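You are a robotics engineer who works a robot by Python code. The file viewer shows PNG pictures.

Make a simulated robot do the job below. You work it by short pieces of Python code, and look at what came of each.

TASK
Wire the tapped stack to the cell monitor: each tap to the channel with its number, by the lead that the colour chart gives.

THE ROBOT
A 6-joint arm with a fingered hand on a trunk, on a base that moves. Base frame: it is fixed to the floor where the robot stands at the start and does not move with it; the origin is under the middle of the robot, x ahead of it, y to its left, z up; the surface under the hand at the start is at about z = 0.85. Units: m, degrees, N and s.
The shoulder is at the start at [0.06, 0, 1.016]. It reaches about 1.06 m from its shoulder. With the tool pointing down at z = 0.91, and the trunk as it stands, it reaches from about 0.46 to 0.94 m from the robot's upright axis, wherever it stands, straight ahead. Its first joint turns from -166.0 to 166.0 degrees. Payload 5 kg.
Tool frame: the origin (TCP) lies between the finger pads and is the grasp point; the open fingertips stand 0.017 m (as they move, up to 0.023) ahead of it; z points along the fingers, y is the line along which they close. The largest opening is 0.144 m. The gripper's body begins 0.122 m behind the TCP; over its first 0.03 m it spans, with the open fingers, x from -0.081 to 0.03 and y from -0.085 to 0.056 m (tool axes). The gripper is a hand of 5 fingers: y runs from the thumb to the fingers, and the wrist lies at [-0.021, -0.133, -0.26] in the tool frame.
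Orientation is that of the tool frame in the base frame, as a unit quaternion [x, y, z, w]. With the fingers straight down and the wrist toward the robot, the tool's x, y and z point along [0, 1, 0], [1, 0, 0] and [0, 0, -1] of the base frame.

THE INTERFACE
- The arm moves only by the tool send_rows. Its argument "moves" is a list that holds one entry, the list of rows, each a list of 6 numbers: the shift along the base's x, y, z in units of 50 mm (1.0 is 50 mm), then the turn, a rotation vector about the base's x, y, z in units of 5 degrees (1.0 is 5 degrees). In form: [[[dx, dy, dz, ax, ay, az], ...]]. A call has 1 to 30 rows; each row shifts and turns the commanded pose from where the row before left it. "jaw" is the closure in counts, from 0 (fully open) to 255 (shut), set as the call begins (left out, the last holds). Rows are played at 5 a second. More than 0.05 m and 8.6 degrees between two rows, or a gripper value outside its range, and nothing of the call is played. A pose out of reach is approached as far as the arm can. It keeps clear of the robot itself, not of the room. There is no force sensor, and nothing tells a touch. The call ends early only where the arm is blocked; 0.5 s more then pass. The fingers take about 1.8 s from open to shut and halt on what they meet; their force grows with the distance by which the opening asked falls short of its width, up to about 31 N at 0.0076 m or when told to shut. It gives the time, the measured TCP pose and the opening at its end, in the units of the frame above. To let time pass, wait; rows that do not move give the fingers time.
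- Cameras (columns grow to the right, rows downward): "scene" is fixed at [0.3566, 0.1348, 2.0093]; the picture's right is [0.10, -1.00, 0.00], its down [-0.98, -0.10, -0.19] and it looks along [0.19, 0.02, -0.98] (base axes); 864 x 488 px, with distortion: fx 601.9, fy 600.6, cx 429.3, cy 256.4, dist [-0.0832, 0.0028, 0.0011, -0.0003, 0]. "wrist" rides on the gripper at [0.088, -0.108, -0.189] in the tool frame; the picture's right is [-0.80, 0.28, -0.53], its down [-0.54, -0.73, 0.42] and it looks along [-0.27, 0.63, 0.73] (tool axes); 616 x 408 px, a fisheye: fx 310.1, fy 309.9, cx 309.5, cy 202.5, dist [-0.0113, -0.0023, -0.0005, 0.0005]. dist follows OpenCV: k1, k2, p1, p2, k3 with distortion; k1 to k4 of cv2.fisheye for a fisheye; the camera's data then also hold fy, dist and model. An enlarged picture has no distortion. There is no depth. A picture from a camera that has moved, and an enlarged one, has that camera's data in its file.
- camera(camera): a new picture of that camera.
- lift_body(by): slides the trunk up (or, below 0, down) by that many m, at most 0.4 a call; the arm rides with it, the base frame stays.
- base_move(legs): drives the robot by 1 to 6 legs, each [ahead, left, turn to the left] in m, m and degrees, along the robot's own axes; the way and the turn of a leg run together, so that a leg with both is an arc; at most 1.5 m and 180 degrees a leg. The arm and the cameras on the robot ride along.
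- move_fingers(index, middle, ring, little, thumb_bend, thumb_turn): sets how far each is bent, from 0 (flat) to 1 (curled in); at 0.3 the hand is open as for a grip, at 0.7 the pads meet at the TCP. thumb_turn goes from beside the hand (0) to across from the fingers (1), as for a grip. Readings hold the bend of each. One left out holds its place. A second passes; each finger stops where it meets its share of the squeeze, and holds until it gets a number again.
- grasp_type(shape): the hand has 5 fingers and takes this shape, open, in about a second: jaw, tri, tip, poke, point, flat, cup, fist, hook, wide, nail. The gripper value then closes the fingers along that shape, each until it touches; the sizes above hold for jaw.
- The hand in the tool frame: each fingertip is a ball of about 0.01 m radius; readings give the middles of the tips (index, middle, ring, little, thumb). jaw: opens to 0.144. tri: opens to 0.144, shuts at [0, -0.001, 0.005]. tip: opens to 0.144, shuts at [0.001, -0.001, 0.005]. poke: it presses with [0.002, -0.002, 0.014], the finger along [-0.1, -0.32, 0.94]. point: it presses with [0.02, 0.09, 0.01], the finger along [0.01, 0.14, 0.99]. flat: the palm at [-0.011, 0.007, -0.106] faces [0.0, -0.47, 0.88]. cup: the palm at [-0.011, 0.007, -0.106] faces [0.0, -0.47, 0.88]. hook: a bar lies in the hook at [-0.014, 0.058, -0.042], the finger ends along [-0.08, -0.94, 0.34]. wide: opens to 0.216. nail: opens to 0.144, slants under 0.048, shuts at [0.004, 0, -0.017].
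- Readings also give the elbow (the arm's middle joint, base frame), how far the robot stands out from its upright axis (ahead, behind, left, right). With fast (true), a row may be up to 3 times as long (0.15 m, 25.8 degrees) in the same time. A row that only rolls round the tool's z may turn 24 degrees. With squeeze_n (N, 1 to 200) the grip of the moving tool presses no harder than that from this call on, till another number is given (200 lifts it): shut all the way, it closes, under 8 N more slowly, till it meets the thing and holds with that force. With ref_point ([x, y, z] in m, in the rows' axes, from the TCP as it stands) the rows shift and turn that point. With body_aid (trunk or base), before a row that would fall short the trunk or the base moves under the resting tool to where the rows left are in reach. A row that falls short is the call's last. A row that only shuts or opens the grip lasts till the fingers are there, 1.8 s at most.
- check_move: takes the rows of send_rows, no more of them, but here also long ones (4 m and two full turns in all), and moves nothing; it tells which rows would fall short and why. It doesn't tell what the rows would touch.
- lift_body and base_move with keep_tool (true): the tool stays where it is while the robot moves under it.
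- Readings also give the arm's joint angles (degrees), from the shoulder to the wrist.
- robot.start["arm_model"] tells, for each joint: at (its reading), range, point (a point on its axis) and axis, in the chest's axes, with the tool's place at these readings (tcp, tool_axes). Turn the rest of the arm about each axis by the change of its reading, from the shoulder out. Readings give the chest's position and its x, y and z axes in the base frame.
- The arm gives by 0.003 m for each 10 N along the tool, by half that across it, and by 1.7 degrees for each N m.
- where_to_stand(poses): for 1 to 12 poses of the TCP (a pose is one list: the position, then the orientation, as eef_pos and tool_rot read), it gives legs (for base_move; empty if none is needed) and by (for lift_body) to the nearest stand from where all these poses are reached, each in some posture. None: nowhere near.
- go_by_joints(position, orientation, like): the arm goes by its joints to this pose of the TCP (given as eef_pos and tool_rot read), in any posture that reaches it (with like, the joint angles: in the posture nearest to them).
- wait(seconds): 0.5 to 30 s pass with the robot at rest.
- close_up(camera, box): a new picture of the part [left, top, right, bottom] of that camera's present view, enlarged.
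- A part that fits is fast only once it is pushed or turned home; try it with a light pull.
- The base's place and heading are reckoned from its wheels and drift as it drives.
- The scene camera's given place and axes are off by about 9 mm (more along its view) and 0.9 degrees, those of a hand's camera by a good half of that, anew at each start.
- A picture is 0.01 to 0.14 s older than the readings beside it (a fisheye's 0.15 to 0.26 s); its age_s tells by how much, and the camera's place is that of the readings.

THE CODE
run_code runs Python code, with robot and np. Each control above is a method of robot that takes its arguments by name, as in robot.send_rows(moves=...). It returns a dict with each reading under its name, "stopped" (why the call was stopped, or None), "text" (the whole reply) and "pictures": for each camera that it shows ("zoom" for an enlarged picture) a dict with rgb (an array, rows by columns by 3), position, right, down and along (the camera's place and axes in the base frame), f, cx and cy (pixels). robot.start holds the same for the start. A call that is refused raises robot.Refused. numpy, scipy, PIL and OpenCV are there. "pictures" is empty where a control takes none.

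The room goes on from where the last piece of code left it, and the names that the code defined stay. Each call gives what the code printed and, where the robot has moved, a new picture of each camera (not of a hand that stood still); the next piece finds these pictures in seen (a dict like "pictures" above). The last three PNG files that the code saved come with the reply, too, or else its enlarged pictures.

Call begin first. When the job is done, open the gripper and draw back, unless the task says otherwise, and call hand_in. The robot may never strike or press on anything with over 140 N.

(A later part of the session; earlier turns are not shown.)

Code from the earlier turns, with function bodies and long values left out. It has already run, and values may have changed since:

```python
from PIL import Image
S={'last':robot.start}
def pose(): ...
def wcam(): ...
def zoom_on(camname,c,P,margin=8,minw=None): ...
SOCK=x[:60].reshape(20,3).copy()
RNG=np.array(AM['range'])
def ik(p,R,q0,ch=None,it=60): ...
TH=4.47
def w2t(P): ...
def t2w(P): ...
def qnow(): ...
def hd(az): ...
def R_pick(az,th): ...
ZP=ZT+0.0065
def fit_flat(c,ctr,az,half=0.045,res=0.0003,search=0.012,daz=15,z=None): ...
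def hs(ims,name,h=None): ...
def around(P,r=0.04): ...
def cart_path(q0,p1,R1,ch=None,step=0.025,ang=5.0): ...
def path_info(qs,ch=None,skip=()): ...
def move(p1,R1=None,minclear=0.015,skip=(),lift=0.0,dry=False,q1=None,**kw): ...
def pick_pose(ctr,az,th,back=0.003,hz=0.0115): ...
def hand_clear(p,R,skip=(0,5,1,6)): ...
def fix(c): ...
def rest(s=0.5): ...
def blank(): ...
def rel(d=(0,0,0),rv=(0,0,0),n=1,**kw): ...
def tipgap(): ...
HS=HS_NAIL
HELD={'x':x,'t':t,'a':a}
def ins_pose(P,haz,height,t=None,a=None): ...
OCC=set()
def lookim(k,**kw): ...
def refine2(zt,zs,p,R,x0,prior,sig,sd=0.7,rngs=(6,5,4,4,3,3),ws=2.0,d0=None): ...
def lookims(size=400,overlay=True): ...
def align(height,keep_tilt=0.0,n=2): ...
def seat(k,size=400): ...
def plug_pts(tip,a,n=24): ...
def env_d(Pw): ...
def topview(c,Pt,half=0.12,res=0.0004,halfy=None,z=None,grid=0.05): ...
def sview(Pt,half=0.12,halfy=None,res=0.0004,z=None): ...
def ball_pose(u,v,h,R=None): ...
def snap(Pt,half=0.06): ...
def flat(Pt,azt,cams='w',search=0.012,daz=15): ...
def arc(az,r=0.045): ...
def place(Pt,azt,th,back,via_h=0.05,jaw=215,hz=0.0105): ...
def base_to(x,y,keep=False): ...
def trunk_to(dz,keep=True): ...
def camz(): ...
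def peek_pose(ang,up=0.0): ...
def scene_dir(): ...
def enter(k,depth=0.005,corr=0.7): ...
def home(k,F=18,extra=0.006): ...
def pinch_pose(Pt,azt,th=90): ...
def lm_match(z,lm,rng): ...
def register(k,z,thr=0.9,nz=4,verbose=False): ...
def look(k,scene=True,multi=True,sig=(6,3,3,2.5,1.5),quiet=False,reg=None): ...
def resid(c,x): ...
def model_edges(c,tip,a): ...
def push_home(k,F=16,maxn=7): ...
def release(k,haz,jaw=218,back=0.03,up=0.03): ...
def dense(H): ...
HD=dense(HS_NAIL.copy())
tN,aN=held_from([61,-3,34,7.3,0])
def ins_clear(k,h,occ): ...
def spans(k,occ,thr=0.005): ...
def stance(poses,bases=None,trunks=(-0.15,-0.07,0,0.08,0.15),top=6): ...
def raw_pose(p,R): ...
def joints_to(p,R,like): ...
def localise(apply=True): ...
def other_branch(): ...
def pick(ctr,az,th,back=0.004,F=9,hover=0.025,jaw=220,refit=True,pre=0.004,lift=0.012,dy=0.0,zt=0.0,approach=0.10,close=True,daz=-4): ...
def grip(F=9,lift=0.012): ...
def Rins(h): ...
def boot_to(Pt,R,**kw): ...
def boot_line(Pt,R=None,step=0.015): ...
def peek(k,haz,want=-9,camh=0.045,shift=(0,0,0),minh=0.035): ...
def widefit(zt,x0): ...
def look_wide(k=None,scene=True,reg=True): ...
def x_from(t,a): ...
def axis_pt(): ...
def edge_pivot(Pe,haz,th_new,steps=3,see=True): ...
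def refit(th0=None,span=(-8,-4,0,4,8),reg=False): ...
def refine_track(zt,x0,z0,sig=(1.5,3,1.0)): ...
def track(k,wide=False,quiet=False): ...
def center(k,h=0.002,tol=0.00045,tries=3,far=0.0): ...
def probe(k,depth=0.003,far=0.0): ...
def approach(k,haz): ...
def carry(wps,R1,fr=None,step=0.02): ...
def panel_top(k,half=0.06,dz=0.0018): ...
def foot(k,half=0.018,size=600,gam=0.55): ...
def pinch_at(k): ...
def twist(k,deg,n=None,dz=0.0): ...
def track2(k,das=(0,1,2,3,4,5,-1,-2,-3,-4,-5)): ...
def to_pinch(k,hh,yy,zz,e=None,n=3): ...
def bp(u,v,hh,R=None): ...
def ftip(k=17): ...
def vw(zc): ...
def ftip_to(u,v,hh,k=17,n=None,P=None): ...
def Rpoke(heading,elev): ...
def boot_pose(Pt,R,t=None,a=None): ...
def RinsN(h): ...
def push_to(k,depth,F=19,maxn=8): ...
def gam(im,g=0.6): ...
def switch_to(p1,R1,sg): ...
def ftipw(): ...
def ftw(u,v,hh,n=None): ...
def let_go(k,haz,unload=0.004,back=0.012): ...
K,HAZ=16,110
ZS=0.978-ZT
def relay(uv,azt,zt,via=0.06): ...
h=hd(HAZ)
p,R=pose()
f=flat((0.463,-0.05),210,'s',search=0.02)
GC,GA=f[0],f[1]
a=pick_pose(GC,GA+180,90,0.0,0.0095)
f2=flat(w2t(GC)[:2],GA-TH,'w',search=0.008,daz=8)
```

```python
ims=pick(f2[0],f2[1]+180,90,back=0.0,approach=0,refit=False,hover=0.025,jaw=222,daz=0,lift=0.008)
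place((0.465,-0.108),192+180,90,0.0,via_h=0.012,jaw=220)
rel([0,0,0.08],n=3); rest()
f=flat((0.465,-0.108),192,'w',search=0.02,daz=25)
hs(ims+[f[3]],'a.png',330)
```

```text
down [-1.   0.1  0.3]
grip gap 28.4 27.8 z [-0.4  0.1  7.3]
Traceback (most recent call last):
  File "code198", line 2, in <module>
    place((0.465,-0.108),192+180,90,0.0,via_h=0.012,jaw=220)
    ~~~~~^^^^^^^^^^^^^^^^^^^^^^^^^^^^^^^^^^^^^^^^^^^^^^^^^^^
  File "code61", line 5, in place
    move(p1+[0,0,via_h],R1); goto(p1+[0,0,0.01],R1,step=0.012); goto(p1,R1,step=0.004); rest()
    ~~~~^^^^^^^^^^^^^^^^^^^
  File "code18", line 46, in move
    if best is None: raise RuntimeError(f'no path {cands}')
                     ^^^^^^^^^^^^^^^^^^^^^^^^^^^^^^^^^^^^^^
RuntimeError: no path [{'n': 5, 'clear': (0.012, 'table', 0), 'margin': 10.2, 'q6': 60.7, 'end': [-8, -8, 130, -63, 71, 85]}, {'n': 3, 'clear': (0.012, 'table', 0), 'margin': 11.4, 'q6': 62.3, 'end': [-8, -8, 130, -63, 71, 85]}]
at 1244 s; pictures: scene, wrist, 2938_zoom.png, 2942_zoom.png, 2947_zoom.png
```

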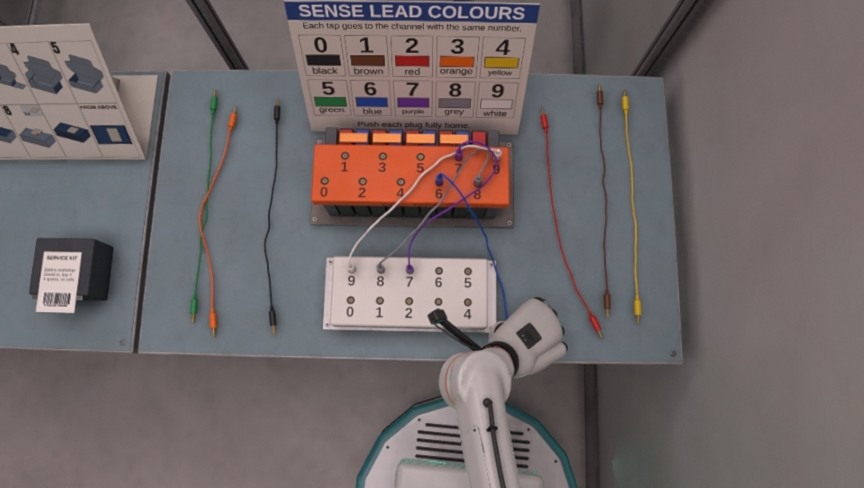

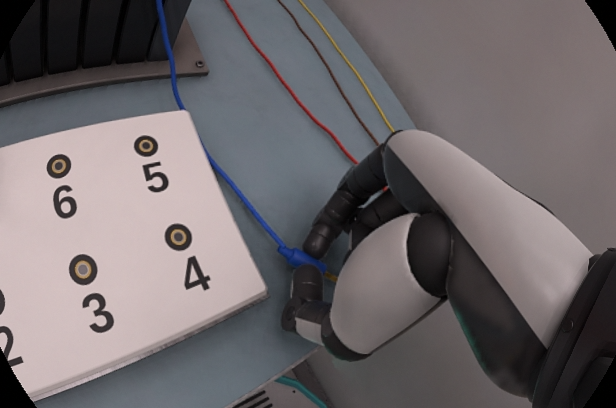

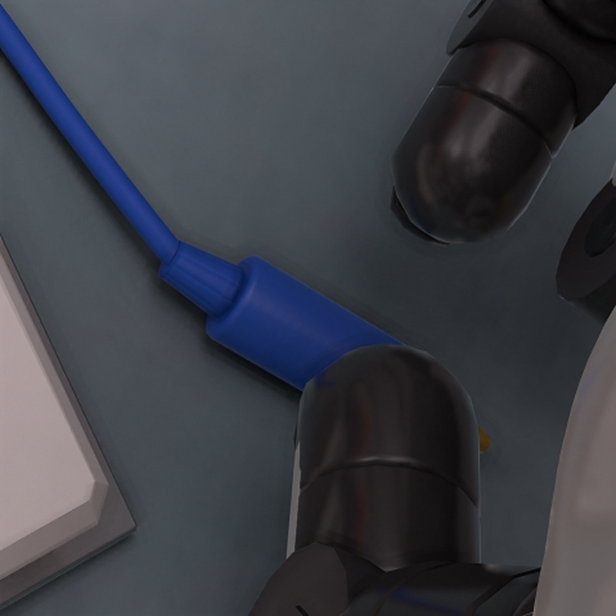

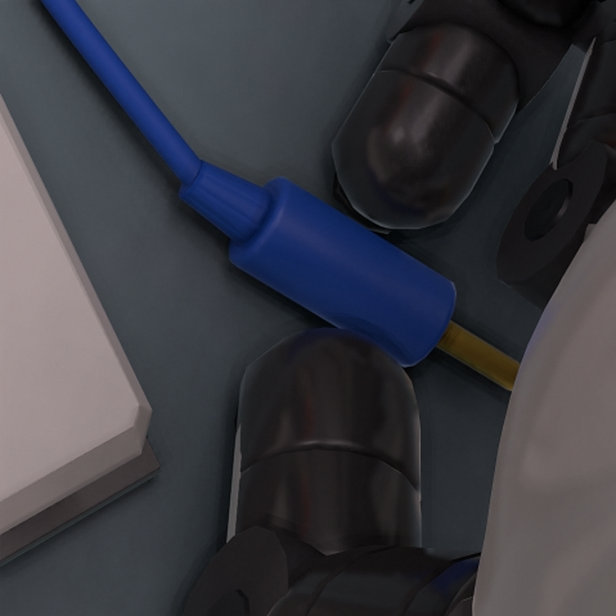

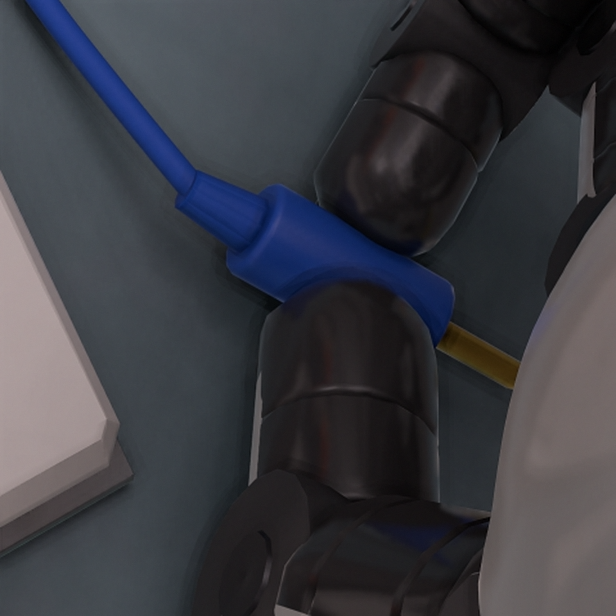

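```python
place((0.465,-0.108),192+180,90,0.0,via_h=0.02,jaw=220)
rel([0,0,0.08],n=3); rest()
f=flat((0.465,-0.108),192,'w',search=0.02,daz=25)
hs([f[3],snap((0.47,-0.11))],'a.png',330)
```

```text
flat w [ 0.4664 -0.1066] az_t 200.0 score 9.7
at 1253 s; pictures: scene, wrist, a.png
```

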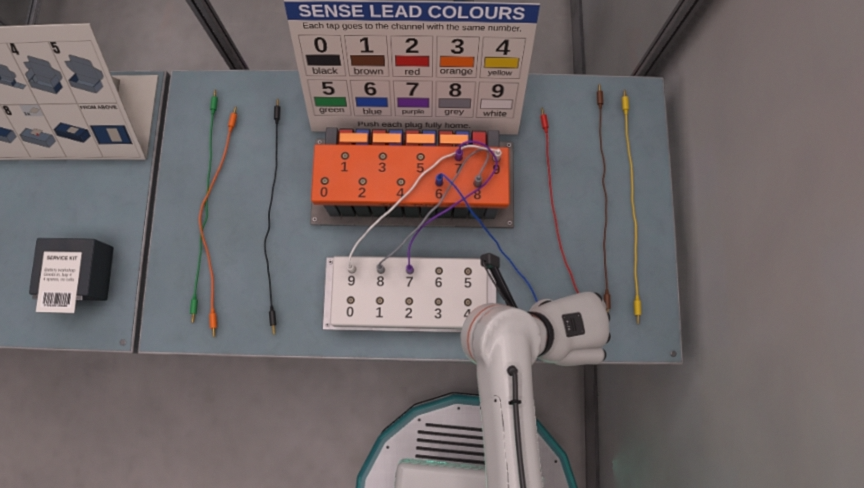

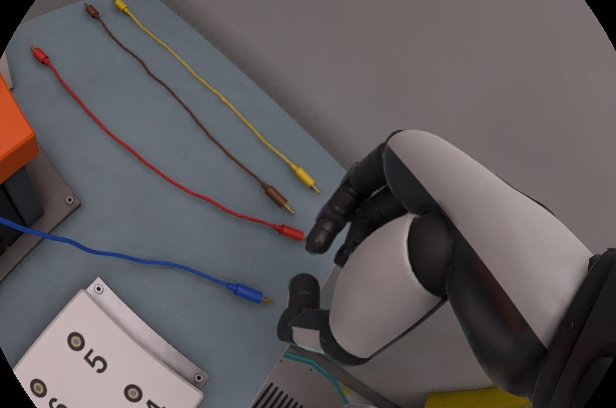

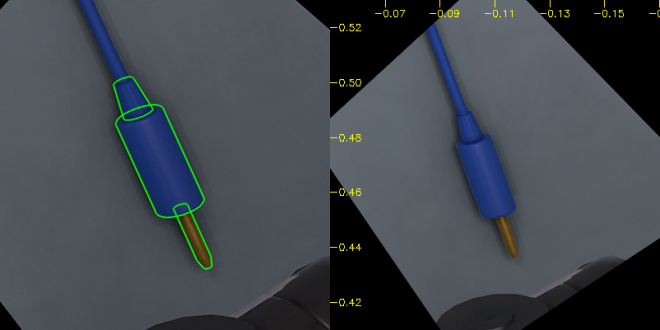

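```python
GC,GA=f[0],f[1]; pp=pick_pose(GC,GA-4,59,0.004,0.0095)
print({k:round(float((v-HS[:,3]).min()),4) for k,v in env_d(pp[0]+pp[1].apply(HS[:,:3])).items() if k in('mon','stack','wall')})
for hh in (205,220,235):
    print(hh,round(ins_clear(6,hh,OCC)*1000,1)); stance([pp,ins_pose(SOCK[6],hh,-0.018,tN,aN)],bases=[(0,0),(-0.05,0.0),(-0.1,0.03),(-0.05,0.12)],top=4)
blank()
```

```text
{'mon': 0.0375, 'stack': 0.069, 'wall': 0.1572}
205 14.2
(235, (0, 0), -0.07, [[13, 35, 82, -113, -135, 116], [12, 1, 133, -75, -80, 4]])
(240, (0, 0), 0, [[13, 41, 84, -121, -123, 106], [12, 10, 135, -71, -79, -9]])
(246, (0, 0), 0.08, [[13, 48, 84, -127, -113, 98], [12, 23, 135, -66, -78, -22]])
(251, (0, 0), 0.15, [[13, 56, 82, -131, -105, 93], [12, 35, 132, -61, -79, -32]])
220 25.8
(209, (0, 0), -0.07, [[13, 35, 82, -113, -135, 116], [14, 10, 122, -80, -96, 9]])
(211, (0, 0), 0, [[13, 41, 84, -121, -123, 106], [14, 18, 124, -80, -92, -2]])
(215, (0, 0), 0.08, [[13, 48, 84, -127, -113, 98], [14, 29, 123, -79, -88, -14]])
(219, (0, 0), 0.15, [[13, 56, 82, -131, -105, 93], [14, 39, 121, -77, -86, -23]])
235 33.6
(186, (0, 0), -0.07, [[13, 35, 82, -113, -135, 116], [13, 19, 110, -82, -111, 15]])
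(186, (0, 0), 0, [[13, 41, 84, -121, -123, 106], [13, 26, 111, -85, -106, 4]])
(187, (0, 0), 0.08, [[13, 48, 84, -127, -113, 98], [13, 35, 111, -87, -100, -6]])
(190, (0, 0), 0.15, [[13, 56, 82, -131, -105, 93], [13, 44, 109, -88, -96, -14]])
at 1253 s; pictures: z.png
```

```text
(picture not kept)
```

```python
p,R=pose(); move([0.58,0.05,1.25],R); trunk_to(0.05)
switch_to(np.array([0.60,0.12,1.25]),RinsN(200),-1); rest(); localise()
print(move(pp[0]+[0,0.04,0.14],pp[1],dry=True)); move(pp[0]+[0,0.04,0.14],pp[1]); rel(jaw=220)
move(pp[0]+[0,0,0.03],pp[1],minclear=0.003); rest()
f2=flat(w2t(GC)[:2],GA-TH,'w',search=0.012,daz=8)
hs([f2[3],snap((0.47,-0.12))],'a.png',400)
```

```text
[-20.6   9.1   0.   72.1 -81.  123.7  44.7] [array([ 12.8091,  -8.87  ,   0.    , 109.0274, -83.8839, -85.4971,  41.3652])]
sweep (0.2243, 'wall', 26)
joints [13.0, -8.9, 0.0, 109.0, -83.8, -85.6, 41.5]
localise n 10 shift mm [ 1.4 -0.7  0. ] deg [ 0.   -0.06  0.11] rms 0.42
{'n': 19, 'clear': (0.1016, 'stack', 16), 'margin': 28.1, 'q6': 87.6, 'end': [10, 33, 83, -110, -136, 120]}
flat w [ 0.4678 -0.108 ] az_t 200.0 score 6.7
at 1274 s; pictures: scene, wrist, a.png
```

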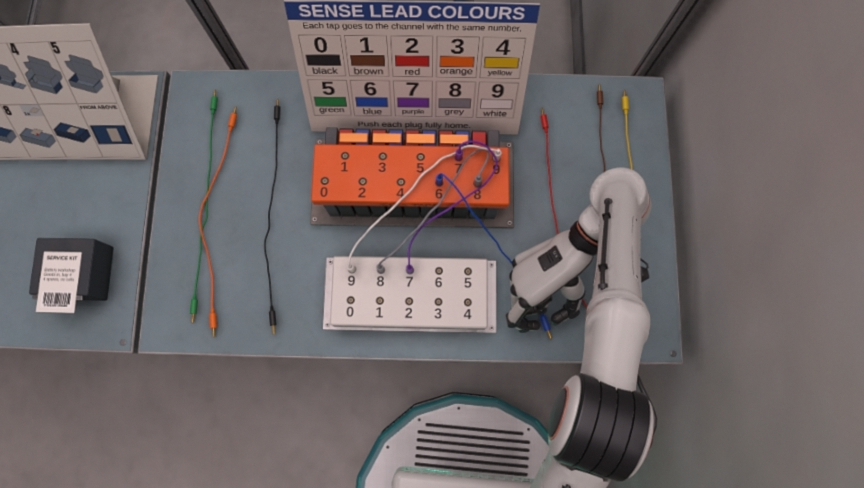

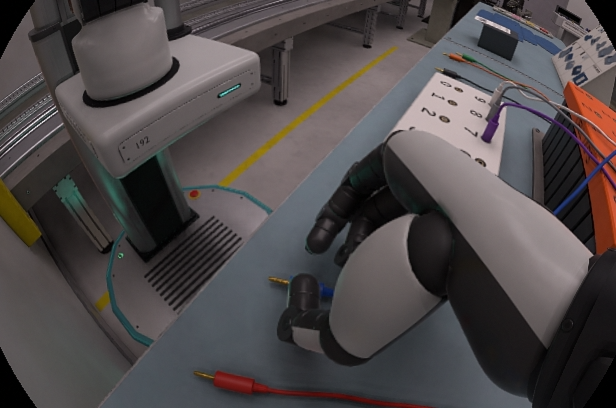

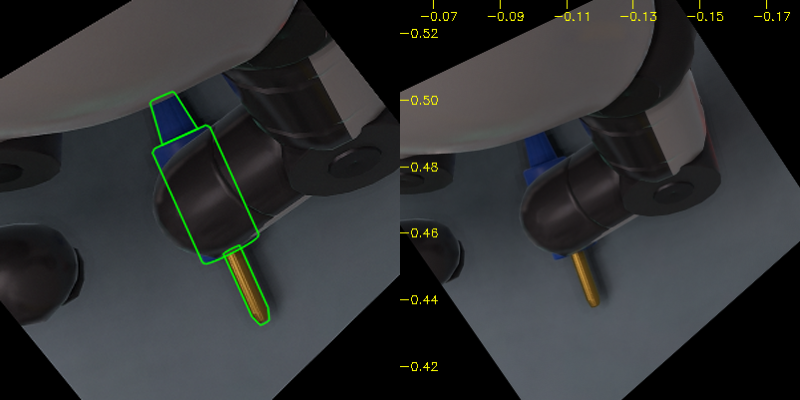

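```python
def pick2(f2,zt=0.0,back=0.004,hover=0.025,F=10):
    ims=pick(f2[0],f2[1],59,back=back,approach=0,refit=False,hover=hover,close=False,jaw=None,zt=zt)
    z=fix(zoom_on('wrist',fix(wcam()),around(f2[0]),3,103)); f3=fit_flat(z,f2[0],f2[1],search=0.008,daz=12,z=ZP+zt)
    d=(f3[0]-f2[0])[:2]; a=hd(f2[1])[:2]; print('moved along,across mm',np.round([d@a*1000,(a[0]*d[1]-a[1]*d[0])*1000],1),'daz',round(f3[1]-f2[1],1),'score',round(f3[2],1))
    if np.linalg.norm(d)>0.0045 or abs(f3[1]-f2[1])>7 or f3[2]<5: return False,ims+[f3[3]]
    return True,grip(F)
ok,i0=pick2(f2); K,HAZ=6,220
if ok:
    carry([(0.50,-0.085,0.95),(0.545,-0.06,0.99),(0.595,-0.02,1.01),(0.60,0.04,1.01),(0.57,0.085,1.0)],Rins(HAZ),fr=[0.0,0.35,0.8,1.0,1.0]); rest()
    i0.append(refit()); print(qnow(),tipgap())
hs(i0+[sview((0.62,0.03),0.17,0.15,0.0007,z=0.92)],'a.png',420)
```

```text
down [ 2.3 -1.6  0.2]
moved along,across mm [-0.2  3. ] daz 2.5 score 10.3
grip gap 28.3 27.5 z [ 2.  -2.  12.4]
look lm []  d [0. 0. 0.] held [56.7 -7.7 35.5  7.2 -1.6] [66.] gap 27.5
refit [([59.6, -6.7, 35.4, 7.6, -1.5], 63), ([59.6, -6.7, 35.4, 7.6, -1.5], 63), ([59.6, -6.7, 35.4, 7.6, -1.5], 63), ([59.6, -6.7, 35.4, 7.6, -1.5], 63)]
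[ 14.2  19.3   0.  117.4 -80.7 -97.2  10.3] 27.0
at 1289 s; pictures: scene, wrist, a.png
```

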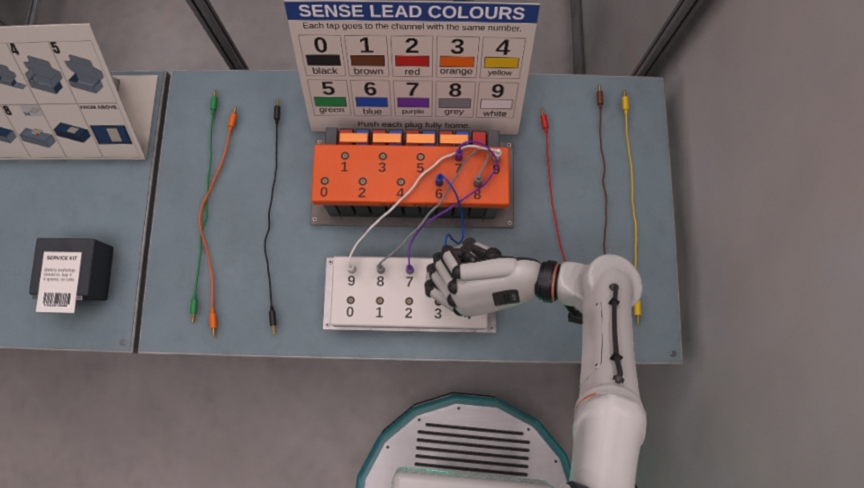

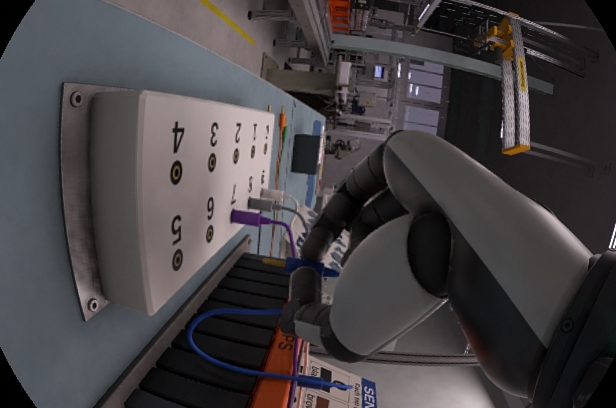

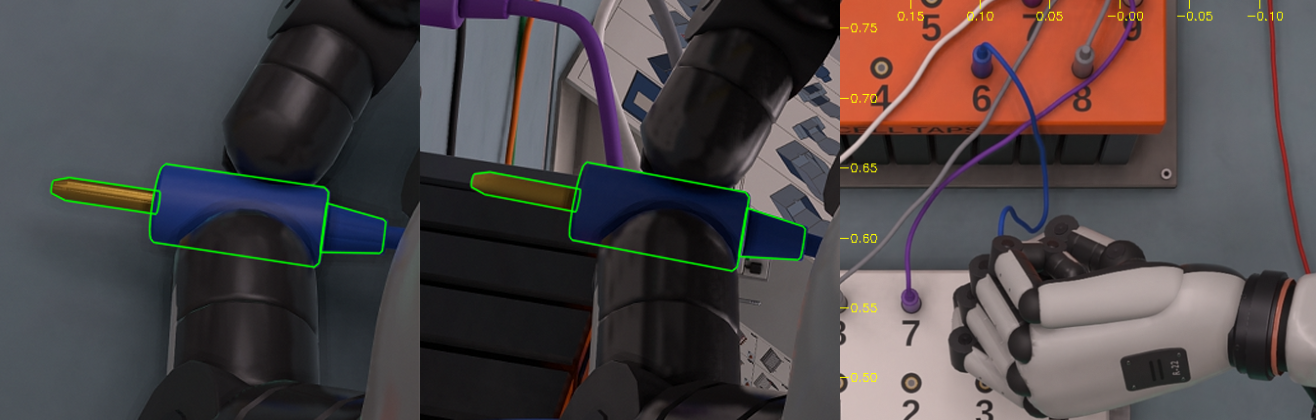

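```python
ims=peek(K,HAZ,want=-9-0.8*max(0,60-HELD['x'][0]))
if min(S['look']['sc'])>33:
    approach(K,HAZ); center(K); ims+=lookims(400)+[foot(K,half=0.04)]
hs(ims,'a.png',330)
```

```text
peek ang -18 up 0.033 [-8.2 13.5]
look lm [17] [0.05 0.08 0.03] d [-0.1 -0.1 -0. ] held [61.4 -6.4 35.3  5.8 -2.6] [57. 43.] gap 27.7
[([61.4, -6.4, 35.3, 5.8, -2.6], 143), ([61.4, -6.4, 35.3, 5.8, -2.6], 143), ([61.4, -6.4, 35.3, 5.8, -2.6], 143), ([61.4, -6.4, 35.3, 5.8, -2.6], 143)]
track lm [15] 0.15 held [62.1 -6.1 35.1  5.8 -2.6] [62.] gap 27.7 | far,left,z [ 1.7  2.1 13.3] tilt [-0.5  0.2]
track lm [15] 0.13 held [61.6 -6.4 35.2  5.8 -2.5] [60.] gap 27.7 | far,left,z [-0.   0.2  2.9] tilt [0.1 0.4]
at 1294 s; pictures: scene, wrist, a.png
```

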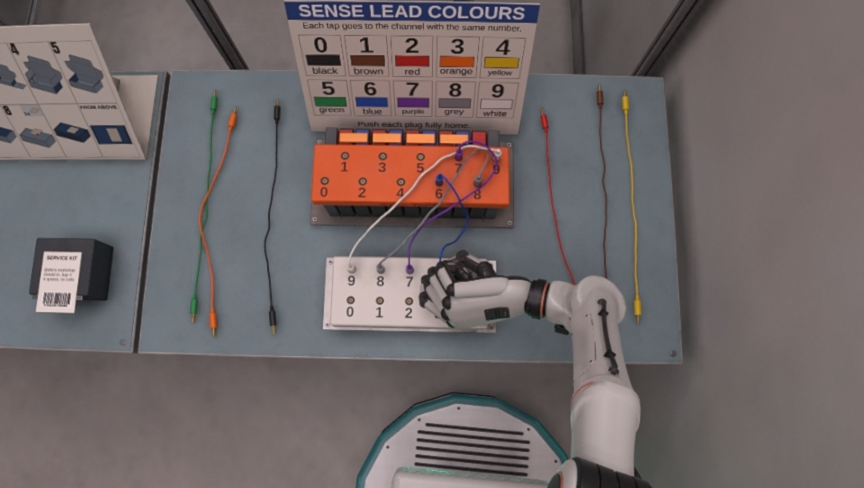

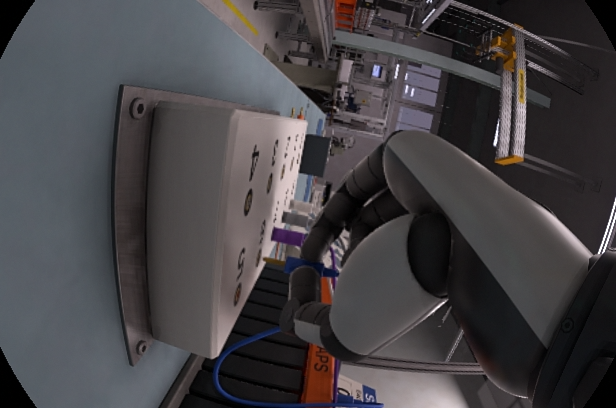

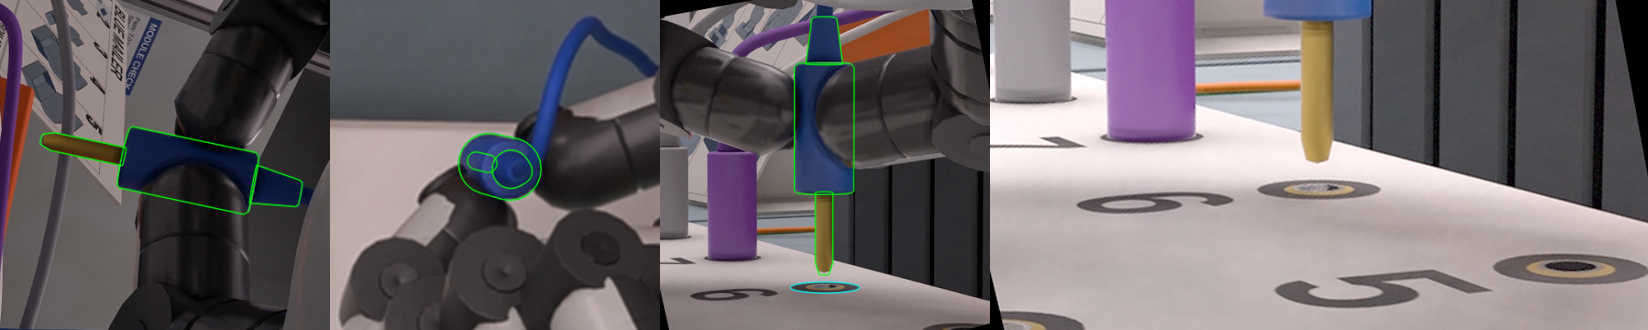

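```python
def finish(K,HAZ):
    ok=probe(K); ims=[foot(K,half=0.03)]
    if ok:
        z=push_to(K,0.0173,maxn=10); ims.append(foot(K,half=0.03)); ok=z<-0.0173
    return ok,ims
ok,ims=finish(K,HAZ)
if ok:
    a=let_go(K,HAZ); ims.append(a[0]); h=hd(HAZ); rel(h*0.02+[0,0,0.06],n=4); rest()
Image.fromarray(np.vstack(ims)).save('a.png')
```

```text
track lm [12] 0.15 held [62.1 -6.1 35.1  5.8 -2.5] [53.] gap 27.7 | far,left,z [ 0.5  0.  -3.5] tilt [-0.4  0.1]
probe True
track lm [8] 0.14 held [62.7 -5.9 34.7  5.8 -2.5] [48.] gap 25.6 | far,left,z [-0.1  0.1 -6.8] tilt [-1. -0.]
track lm [6] 0.15 held [61.3 -6.5 35.3  5.8 -2.2] [43.] gap 25.6 | far,left,z [  0.9   0.1 -11.4] tilt [0.4 0.4]
track lm [4] 0.15 held [61.6 -6.4 34.9  5.8 -2.1] [38.] gap 26.0 | far,left,z [  0.2   0.  -12.8] tilt [0.2 0.3]
track lm [4] 0.15 held [61.8 -6.3 34.2  5.8 -2.1] [36.] gap 25.9 | far,left,z [  0.1   0.1 -14.1] tilt [0.1 0.1]
track lm [2] 0.15 held [61.9 -6.2 34.5  5.8 -2.2] [27.] gap 25.4 | far,left,z [ -0.3   0.1 -18.5] tilt [-0.1  0. ]
seat view 6 [14, 14] [-0.6  0.9 -1.3]
at 1309 s; pictures: scene, wrist, a.png
```

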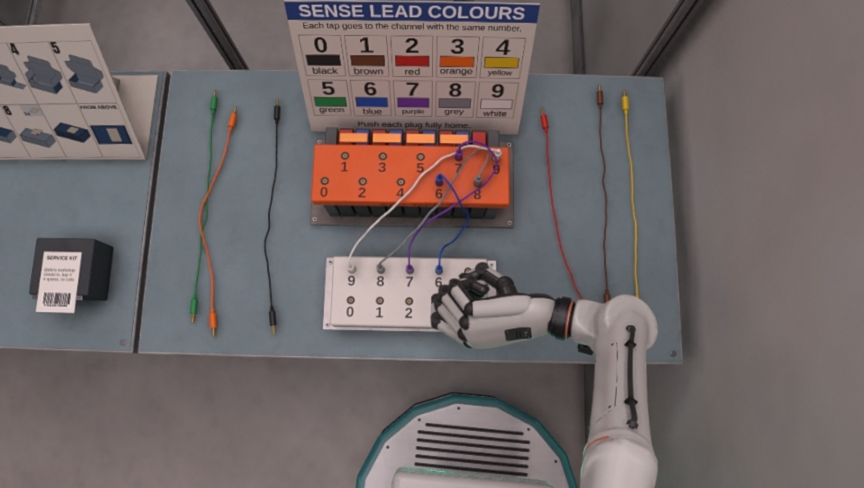

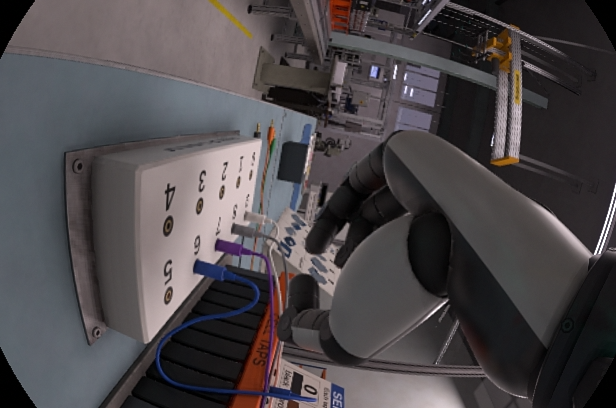

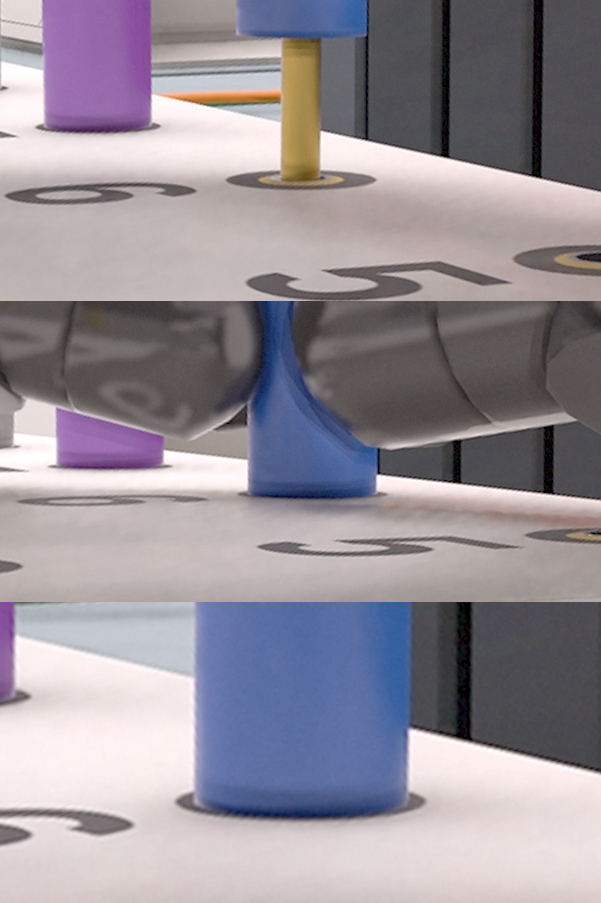

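```python
p,R=pose(); move([0.58,0.15,1.25],R)
G={}
for nm,P,az_ in (('gn',(0.486,0.568),180),('gf',(0.91,0.571),0),('on',(0.457,0.527),187),('of',(0.873,0.525),-5),('kn',(0.468,0.412),187),('kf',(0.89,0.436),3)):
    print(nm,end=' '); G[nm]=flat(P,az_,'s',search=0.015)
def plug_clear(p,R,f):
    H=p+R.apply(HD[:,:3]); best=(9,)
    for s,r in [(x,0.0065) for x in np.linspace(-0.012,0.012,7)]+[(x,0.002) for x in np.linspace(0.014,0.031,5)]+[(x,0.003) for x in (-0.018,-0.023)]:
        d=np.linalg.norm(H-(f[0]+hd(f[1])*s),axis=1)-HD[:,3]-r; i=int(np.argmin(d))
        if d[i]<best[0]: best=(round(float(d[i]),4),i,round(float(s),3))
    return best
for a,b in (('gf','of'),('gn','on')):
    pp=pick_pose(G[a][0],G[a][1]-4,59,0.004,0.0095); print(a,plug_clear(*pp,G[b]),hand_clear(*pp,skip=[0,1,5,6,10,11,12,13,14,15]))
    stance([pp],bases=[(0,0.45),(0,0.6),(-0.05,0.6),(-0.05,0.75)],top=4)
hs([sview((0.69,0.50),0.19,0.30,0.0008)],'a.png')
```

```text
gn flat s [0.4847 0.5681] az_t 180.5 score 8.7
gf flat s [0.9093 0.5697] az_t -0.0 score 8.3
on flat s [0.4582 0.5275] az_t 188.5 score 10.5
of flat s [0.8711 0.526 ] az_t -7.5 score 10.2
kn flat s [0.4659 0.412 ] az_t 189.0 score 8.1
kf flat s [0.8882 0.4342] az_t 2.5 score 8.1
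gf (-0.0036, 1, 0.031) (-0.0279, 'sign2', 22)
gn (-0.0004, 33, -0.023) (0.03, 'table', 2)
(40, (0, 0.45), -0.15, [[-3, 18, 97, -104, -116, 133]])
(40, (0, 0.45), -0.07, [[-3, 23, 102, -109, -104, 122]])
(40, (0, 0.45), 0, [[-3, 29, 104, -113, -96, 113]])
(40, (0, 0.45), 0.08, [[-3, 38, 104, -115, -87, 104]])
at 1311 s; pictures: scene, wrist, a.png
```

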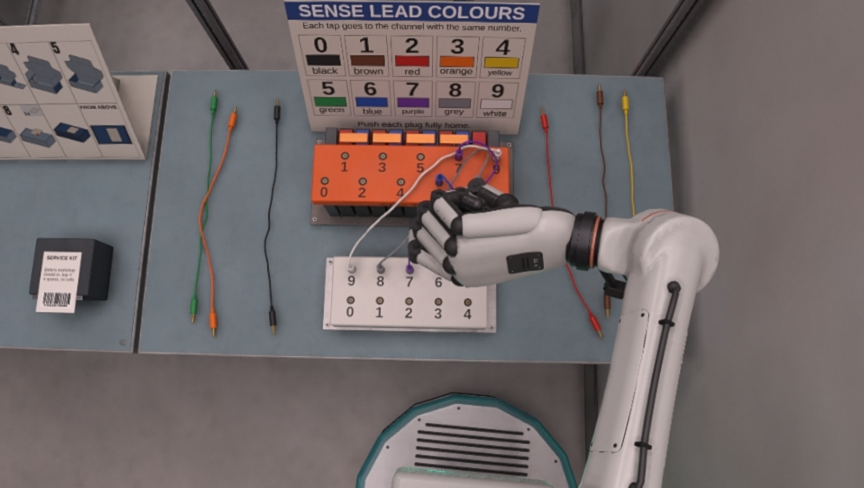

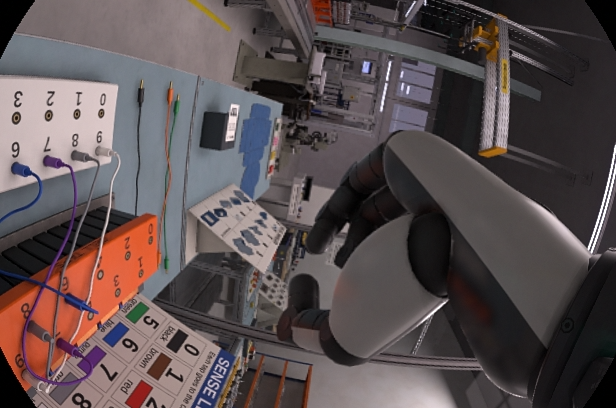

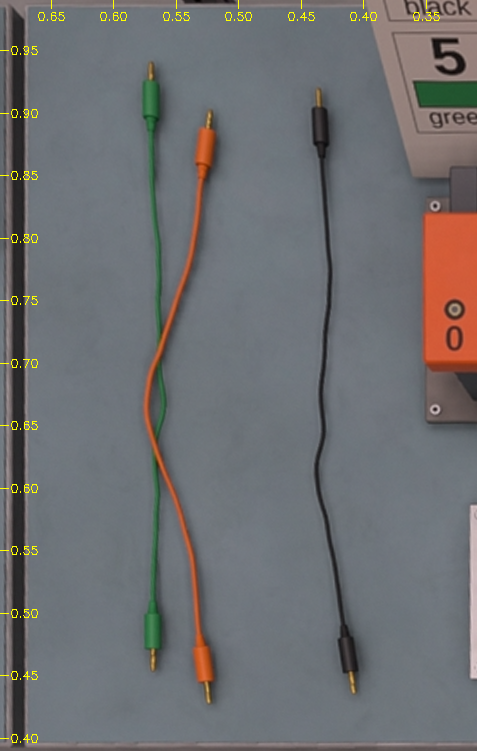

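```python
GC,GA=G['gn'][0],G['gn'][1]; pp=pick_pose(GC,GA-4,59,0.004,0.0095)
print(RNG.tolist())
def chain(poses,q0,ch):
    q=q0
    for p,R in poses:
        qs=cart_path(q,p,R,ch); i=path_info(qs,ch,skip=[0,1,5,6,14]); print('  ',i)
        if qs is None: return None
        q=qs[-1]
    return q
chA=(np.array([0,0.45,1.016]),np.eye(3)); q0,ok=ik(*pp,np.array([-3,29,0,104,-113,-96,113.]),chA)
for azc in (100,120,140):
    Rc=R_pick(azc+TH,59); print(azc)
    q=chain([boot_pose((0.51,0.61,0.92),pp[1]),boot_pose((0.53,0.62,1.1),R_pick(155,59)),boot_pose((0.52,0.60,1.33),Rc),boot_pose((0.52,0.40,1.34),Rc)],q0,chA)
    if q is not None:
        chB=(np.array([0,0.0,1.016]),np.eye(3)); chain([boot_pose((0.50,-0.08,1.26),Rc),boot_pose((0.62,-0.05,1.17),Rc),boot_pose((0.68,0.1,1.08),Rc),pick_pose(t2w([0.71,0.21,0]),azc+TH,59,0.004,0.0095+ZS)],q,chB)
blank()
```

```text
[[-164.0, 164.0], [-84.0, 118.0], [0.0, 0.0], [2.0, 147.0], [-164.0, 164.0], [-164.0, 164.0], [-172.0, 172.0]]
100
   {'n': 4, 'clear': (0.0237, 'table', 12), 'margin': 43.4, 'q6': 96.9, 'end': [-7, 23, 102, -109, -101, 123]}
   {'n': 8, 'clear': (0.0535, 'kit', 2), 'margin': 19.4, 'q6': 101.1, 'end': [-4, 5, 99, -102, -101, 153]}
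   None
120
   {'n': 4, 'clear': (0.0237, 'table', 12), 'margin': 43.4, 'q6': 96.9, 'end': [-7, 23, 102, -109, -101, 123]}
   {'n': 8, 'clear': (0.0535, 'kit', 2), 'margin': 19.4, 'q6': 101.1, 'end': [-4, 5, 99, -102, -101, 153]}
   None
140
   {'n': 4, 'clear': (0.0237, 'table', 12), 'margin': 43.4, 'q6': 96.9, 'end': [-7, 23, 102, -109, -101, 123]}
   {'n': 8, 'clear': (0.0535, 'kit', 2), 'margin': 19.4, 'q6': 101.1, 'end': [-4, 5, 99, -102, -101, 153]}
   None
at 1311 s; pictures: z.png
```

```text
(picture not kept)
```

```python
o=stance([pp],bases=[(0,0.3),(0,0.45),(0,0.6),(-0.1,0.3),(-0.1,0.45),(-0.1,0.6)],top=0)
print([x for x in o if x[3][0][4]>0])
blank()
```

```text
[(70, (0, 0.3), -0.15, [[-18, 22, 91, 12, 104, -106]]), (70, (0, 0.3), -0.07, [[-18, 27, 96, 17, 95, -109]]), (70, (0, 0.3), 0, [[-18, 33, 98, 21, 88, -112]]), (70, (0, 0.3), 0.08, [[-18, 41, 98, 26, 81, -115]]), (70, (0, 0.3), 0.15, [[-18, 49, 96, 29, 76, -119]]), (70, (0, 0.45), -0.15, [[-3, 18, 97, -1, 116, -123]]), (70, (0, 0.45), -0.07, [[-3, 23, 102, 5, 104, -124]]), (70, (0, 0.45), 0, [[-3, 29, 104, 10, 96, -125]]), (70, (0, 0.45), 0.08, [[-3, 38, 104, 14, 87, -127]]), (70, (0, 0.45), 0.15, [[-3, 46, 102, 18, 81, -129]]), (70, (0, 0.6), -0.15, [[13, 20, 94, -17, 129, -143]]), (70, (0, 0.6), -0.07, [[13, 25, 99, -10, 116, -140]]), (70, (0, 0.6), 0, [[13, 31, 101, -5, 106, -139]]), (70, (0, 0.6), 0.08, [[13, 39, 101, 0, 96, -138]]), (70, (0, 0.6), 0.15, [[13, 48, 99, 4, 89, -139]]), (70, (-0.1, 0.3), -0.15, [[-15, 38, 66, 5, 115, -107]]), (70, (-0.1, 0.3), -0.07, [[-15, 42, 72, 10, 106, -109]]), (70, (-0.1, 0.3), 0, [[-15, 46, 74, 13, 99, -111]]), (70, (-0.1, 0.3), 0.08, [[-15, 53, 74, 17, 92, -113]]), (70, (-0.1, 0.3), 0.15, [[-15, 61, 72, 20, 88, -115]]), (70, (-0.1, 0.45), -0.15, [[-2, 34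, 73, -6, 125, -124]]), (70, (-0.1, 0.45), -0.07, [[-2, 38, 78, 0, 114, -124]]), (70, (-0.1, 0.45), 0, [[-2, 43, 81, 4, 106, -124]]), (70, (-0.1, 0.45), 0.08, [[-2, 50, 81, 8, 98, -125]]), (70, (-0.1, 0.45), 0.15, [[-2, 57, 78, 11, 93, -126]]), (70, (-0.1, 0.6), -0.07, [[11, 40, 75, -14, 126, -140]]), (70, (-0.1, 0.6), 0, [[11, 45, 77, -9, 117, -138]]), (70, (-0.1, 0.6), 0.08, [[11, 52, 77, -4, 108, -137]]), (70, (-0.1, 0.6), 0.15, [[11, 59, 75, -1, 102, -137]])]
at 1311 s; pictures: z.png
```

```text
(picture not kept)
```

```python
chA=(np.array([0,0.45,1.016]),np.eye(3)); q0,ok=ik(*pp,np.array([-3,29,0,104,10,96,-125.]),chA)
for azc in (90,110):
    Rc=R_pick(azc+TH,59); print(azc)
    q=chain([boot_pose((0.51,0.61,0.92),pp[1]),boot_pose((0.53,0.62,1.1),R_pick(145,59)),boot_pose((0.52,0.60,1.33),Rc),boot_pose((0.50,0.42,1.34),Rc)],q0,chA)
    if q is not None:
        chB=(np.array([0,0.0,1.016]),np.eye(3)); chain([boot_pose((0.50,-0.08,1.26),Rc),boot_pose((0.62,-0.05,1.17),Rc),boot_pose((0.68,0.1,1.08),Rc),pick_pose(t2w([0.71,0.21,0]),azc+TH,59,0.004,0.0095+ZS),ins_pose(SOCK[15],100,0.03,tN,aN)],q,chB)
print(spans(15,OCC,0.003),[round(ins_clear(15,hh,OCC)*1000) for hh in range(70,130,10)])
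blank()
```

```text
90
   {'n': 4, 'clear': (0.0237, 'table', 12), 'margin': 43.4, 'q6': 96.9, 'end': [-7, 23, 102, 9, 101, -120]}
   {'n': 8, 'clear': (0.0536, 'kit', 2), 'margin': 42.1, 'q6': 91.8, 'end': [-4, 0, 105, 21, 92, -80]}
   {'n': 11, 'clear': (0.1952, 'kit', 10), 'margin': 42.2, 'q6': 79.3, 'end': [-11, -20, 91, -1, 80, -7]}
   {'n': 8, 'clear': (0.3211, 'sign2', 2), 'margin': 56.1, 'q6': 82.1, 'end': [24, -17, 87, 8, 103, -45]}
   {'n': 5, 'clear': (0.1399, 'wall', 26), 'margin': 52.5, 'q6': 94.9, 'end': [29, -12, 95, 15, 95, -52]}
   {'n': 7, 'clear': (0.1442, 'wall', 26), 'margin': 51.7, 'q6': 73.5, 'end': [17, 1, 94, 23, 73, -44]}
   {'n': 8, 'clear': (0.0703, 'plug16', 12), 'margin': 47.5, 'q6': 47.7, 'end': [-2, 7, 100, 29, 48, -28]}
   {'n': 6, 'clear': (0.0007, 'plug16', 15), 'margin': 45.6, 'q6': 30.7, 'end': [-12, 17, 101, 41, 31, -28]}
   {'n': 19, 'clear': (0.0141, 'plug16', 15), 'margin': 47.4, 'q6': 30.1, 'end': [-36, 34, 78, -98, 82, 13]}
110
   {'n': 4, 'clear': (0.0237, 'table', 12), 'margin': 43.4, 'q6': 96.9, 'end': [-7, 23, 102, 9, 101, -120]}
   {'n': 8, 'clear': (0.0536, 'kit', 2), 'margin': 42.1, 'q6': 91.8, 'end': [-4, 0, 105, 21, 92, -80]}
   {'n': 10, 'clear': (0.1966, 'kit', 10), 'margin': 43.2, 'q6': 91.9, 'end': [-3, -12, 84, 9, 95, -37]}
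   {'n': 8, 'clear': (0.3196, 'sign2', 2), 'margin': 41.1, 'q6': 98.3, 'end': [26, -7, 78, 5, 123, -70]}
   {'n': 5, 'clear': (0.1015, 'wall', 26), 'margin': 42.8, 'q6': 114.8, 'end': [29, -2, 84, 9, 115, -76]}
   {'n': 7, 'clear': (0.1058, 'wall', 26), 'margin': 52.7, 'q6': 94.8, 'end': [19, 12, 81, 18, 95, -67]}
   {'n': 8, 'clear': (0.0683, 'plug16', 12), 'margin': 58.4, 'q6': 69.2, 'end': [2, 16, 89, 29, 69, -54]}
   {'n': 6, 'clear': (0.007, 'stack', 12), 'margin': 57.3, 'q6': 53.5, 'end': [-7, 26, 89, 39, 53, -52]}
   {'n': 19, 'clear': (0.015, 'stack', 12), 'margin': 58.4, 'q6': 44.5, 'end': [-36, 34, 78, -98, 82, 13]}
[(70, 125, 41), (185, 185, 5), (255, 255, 4)] [42, 38, 33, 25, 17, 8]
at 1311 s; pictures: z.png
```

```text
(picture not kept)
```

```python
base_to(0.0,0.45); trunk_to(0.0); rest()
print(pose()[0],qnow())
switch_to(np.array([0.52,0.50,1.22]),R_pick(135,59),1); rest(); localise()
print(move(pp[0]+[0,0,0.14],pp[1],dry=True)); move(pp[0]+[0,0,0.14],pp[1]); rel(jaw=223); rest(); localise()
move(pp[0]+[0,0,0.03],pp[1],minclear=0.003); rest()
f2=flat(w2t(GC)[:2],GA-TH,'w',search=0.012,daz=8)
hs([f2[3],snap((0.48,0.55))],'a.png',400)
```

```text
base [-0.002  0.447  1.065]
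[0.5777 0.5973 1.2527] [  13.1    1.4    0.    92.8  -70.1 -115.2   55.6]
[  13.1    1.4    0.    92.8  -70.1 -115.2   55.6] [array([ 17.4415,   8.8417,   0.    ,  76.5518,   5.1863, 121.5405, -88.2219])]
sweep (0.1707, 'stack', 0)
joints [17.3, 8.7, 0.0, 76.7, 5.2, 121.2, -87.8]
localise n 3 shift mm [ 2.2 -1.8  0.3] deg [-0.01 -0.    0.04] rms 0.14
{'n': 11, 'clear': (0.1159, 'kit', 1), 'margin': 42.9, 'q6': 113.7, 'end': [-3, 18, 98, 1, 114, -123]}
localise: too few
flat w [0.4858 0.5671] az_t 180.5 score 7.7
at 1330 s; pictures: scene, wrist, a.png
```

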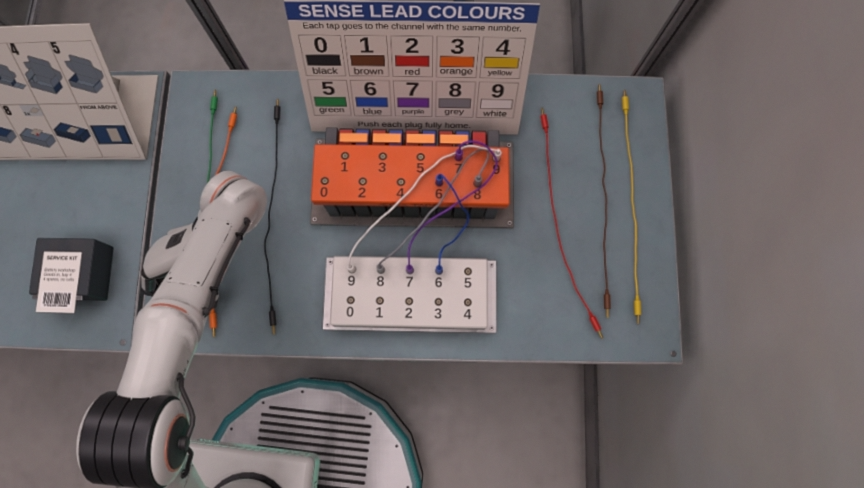

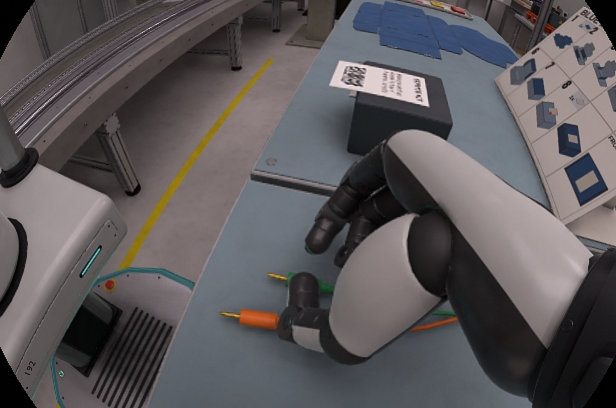

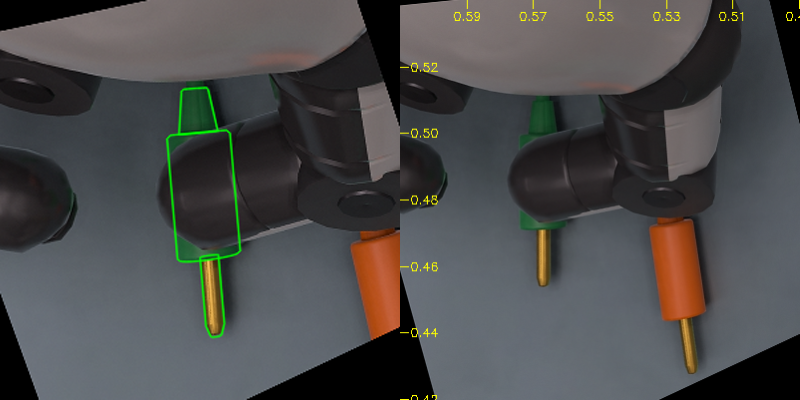

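```python
ok,i0=pick2(f2); ims=[]
Rc=R_pick(110+TH,59)
if ok:
    carry([(0.52,0.60,0.90),(0.54,0.635,0.96),(0.56,0.64,1.03)],pose()[1],step=0.012); rest(); ims.append(sview((0.69,0.53),0.15,0.26,0.0012))
hs(i0+ims,'a.png',420)
```

```text
down [2.1 1.1 0.5]
moved along,across mm [0.5 0.8] daz -0.5 score 9.8
grip gap 28.6 28.2 z [ 2.3 -0.4 12.2]
look lm []  d [0. 0. 0.] held [56.7 -3.4 38.6  8.8 -1.4] [70.] gap 28.2
at 1343 s; pictures: scene, wrist, a.png
```

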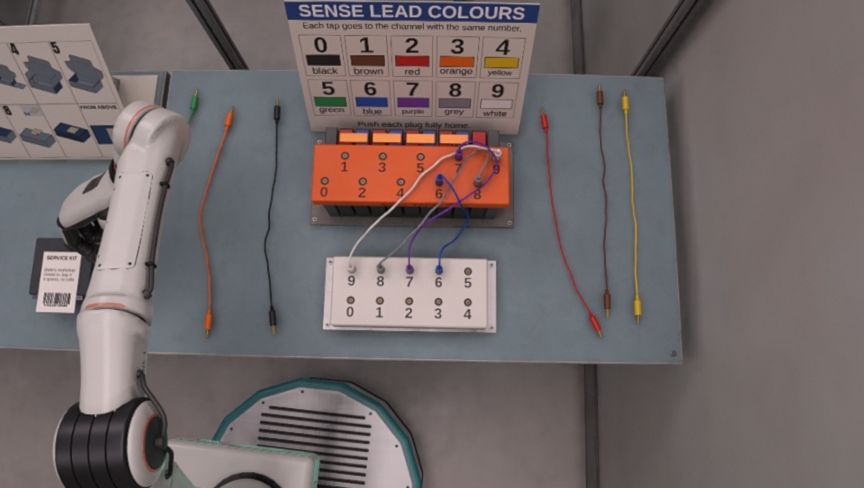

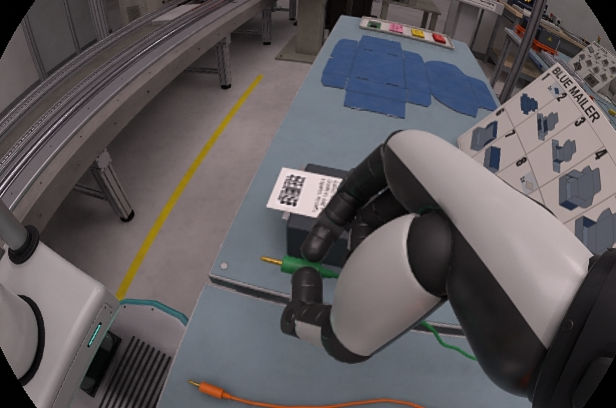

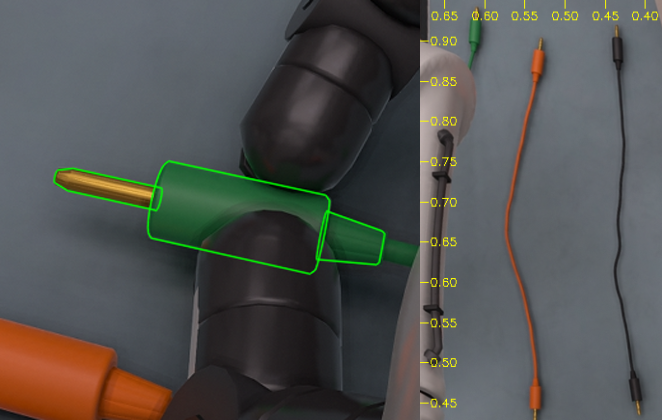

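```python
carry([(0.60,0.625,1.14),(0.62,0.615,1.24),(0.61,0.61,1.30),(0.56,0.58,1.345),(0.49,0.42,1.345)],Rc,fr=[0.4,0.8,1,1,1],step=0.022)
print(tipgap()); base_to(0.0,0.0); rest()
i1=refit(70,span=(-12,-8,-4,0,4,8,12)); print(tipgap(),w2t(pose()[0]+pose()[1].apply(HELD['t']-0.056*HELD['a'])))
hs([i1,sview((0.53,-0.05),0.16,0.15,0.0008)],'a.png',380)
```

```text
27.1
base [-0.003 -0.001  1.016]
refit [([66.8, -1.5, 37.6, 9.9, -1.7], 67), ([66.8, -1.5, 37.6, 9.9, -1.7], 67), ([72.7, -4.4, 36.5, 10.0, -1.7], 61), ([72.7, -4.4, 36.5, 9.7, -1.9], 60)]
27.1 [ 0.4537 -0.0236  1.3429]
at 1361 s; pictures: scene, wrist, a.png
```

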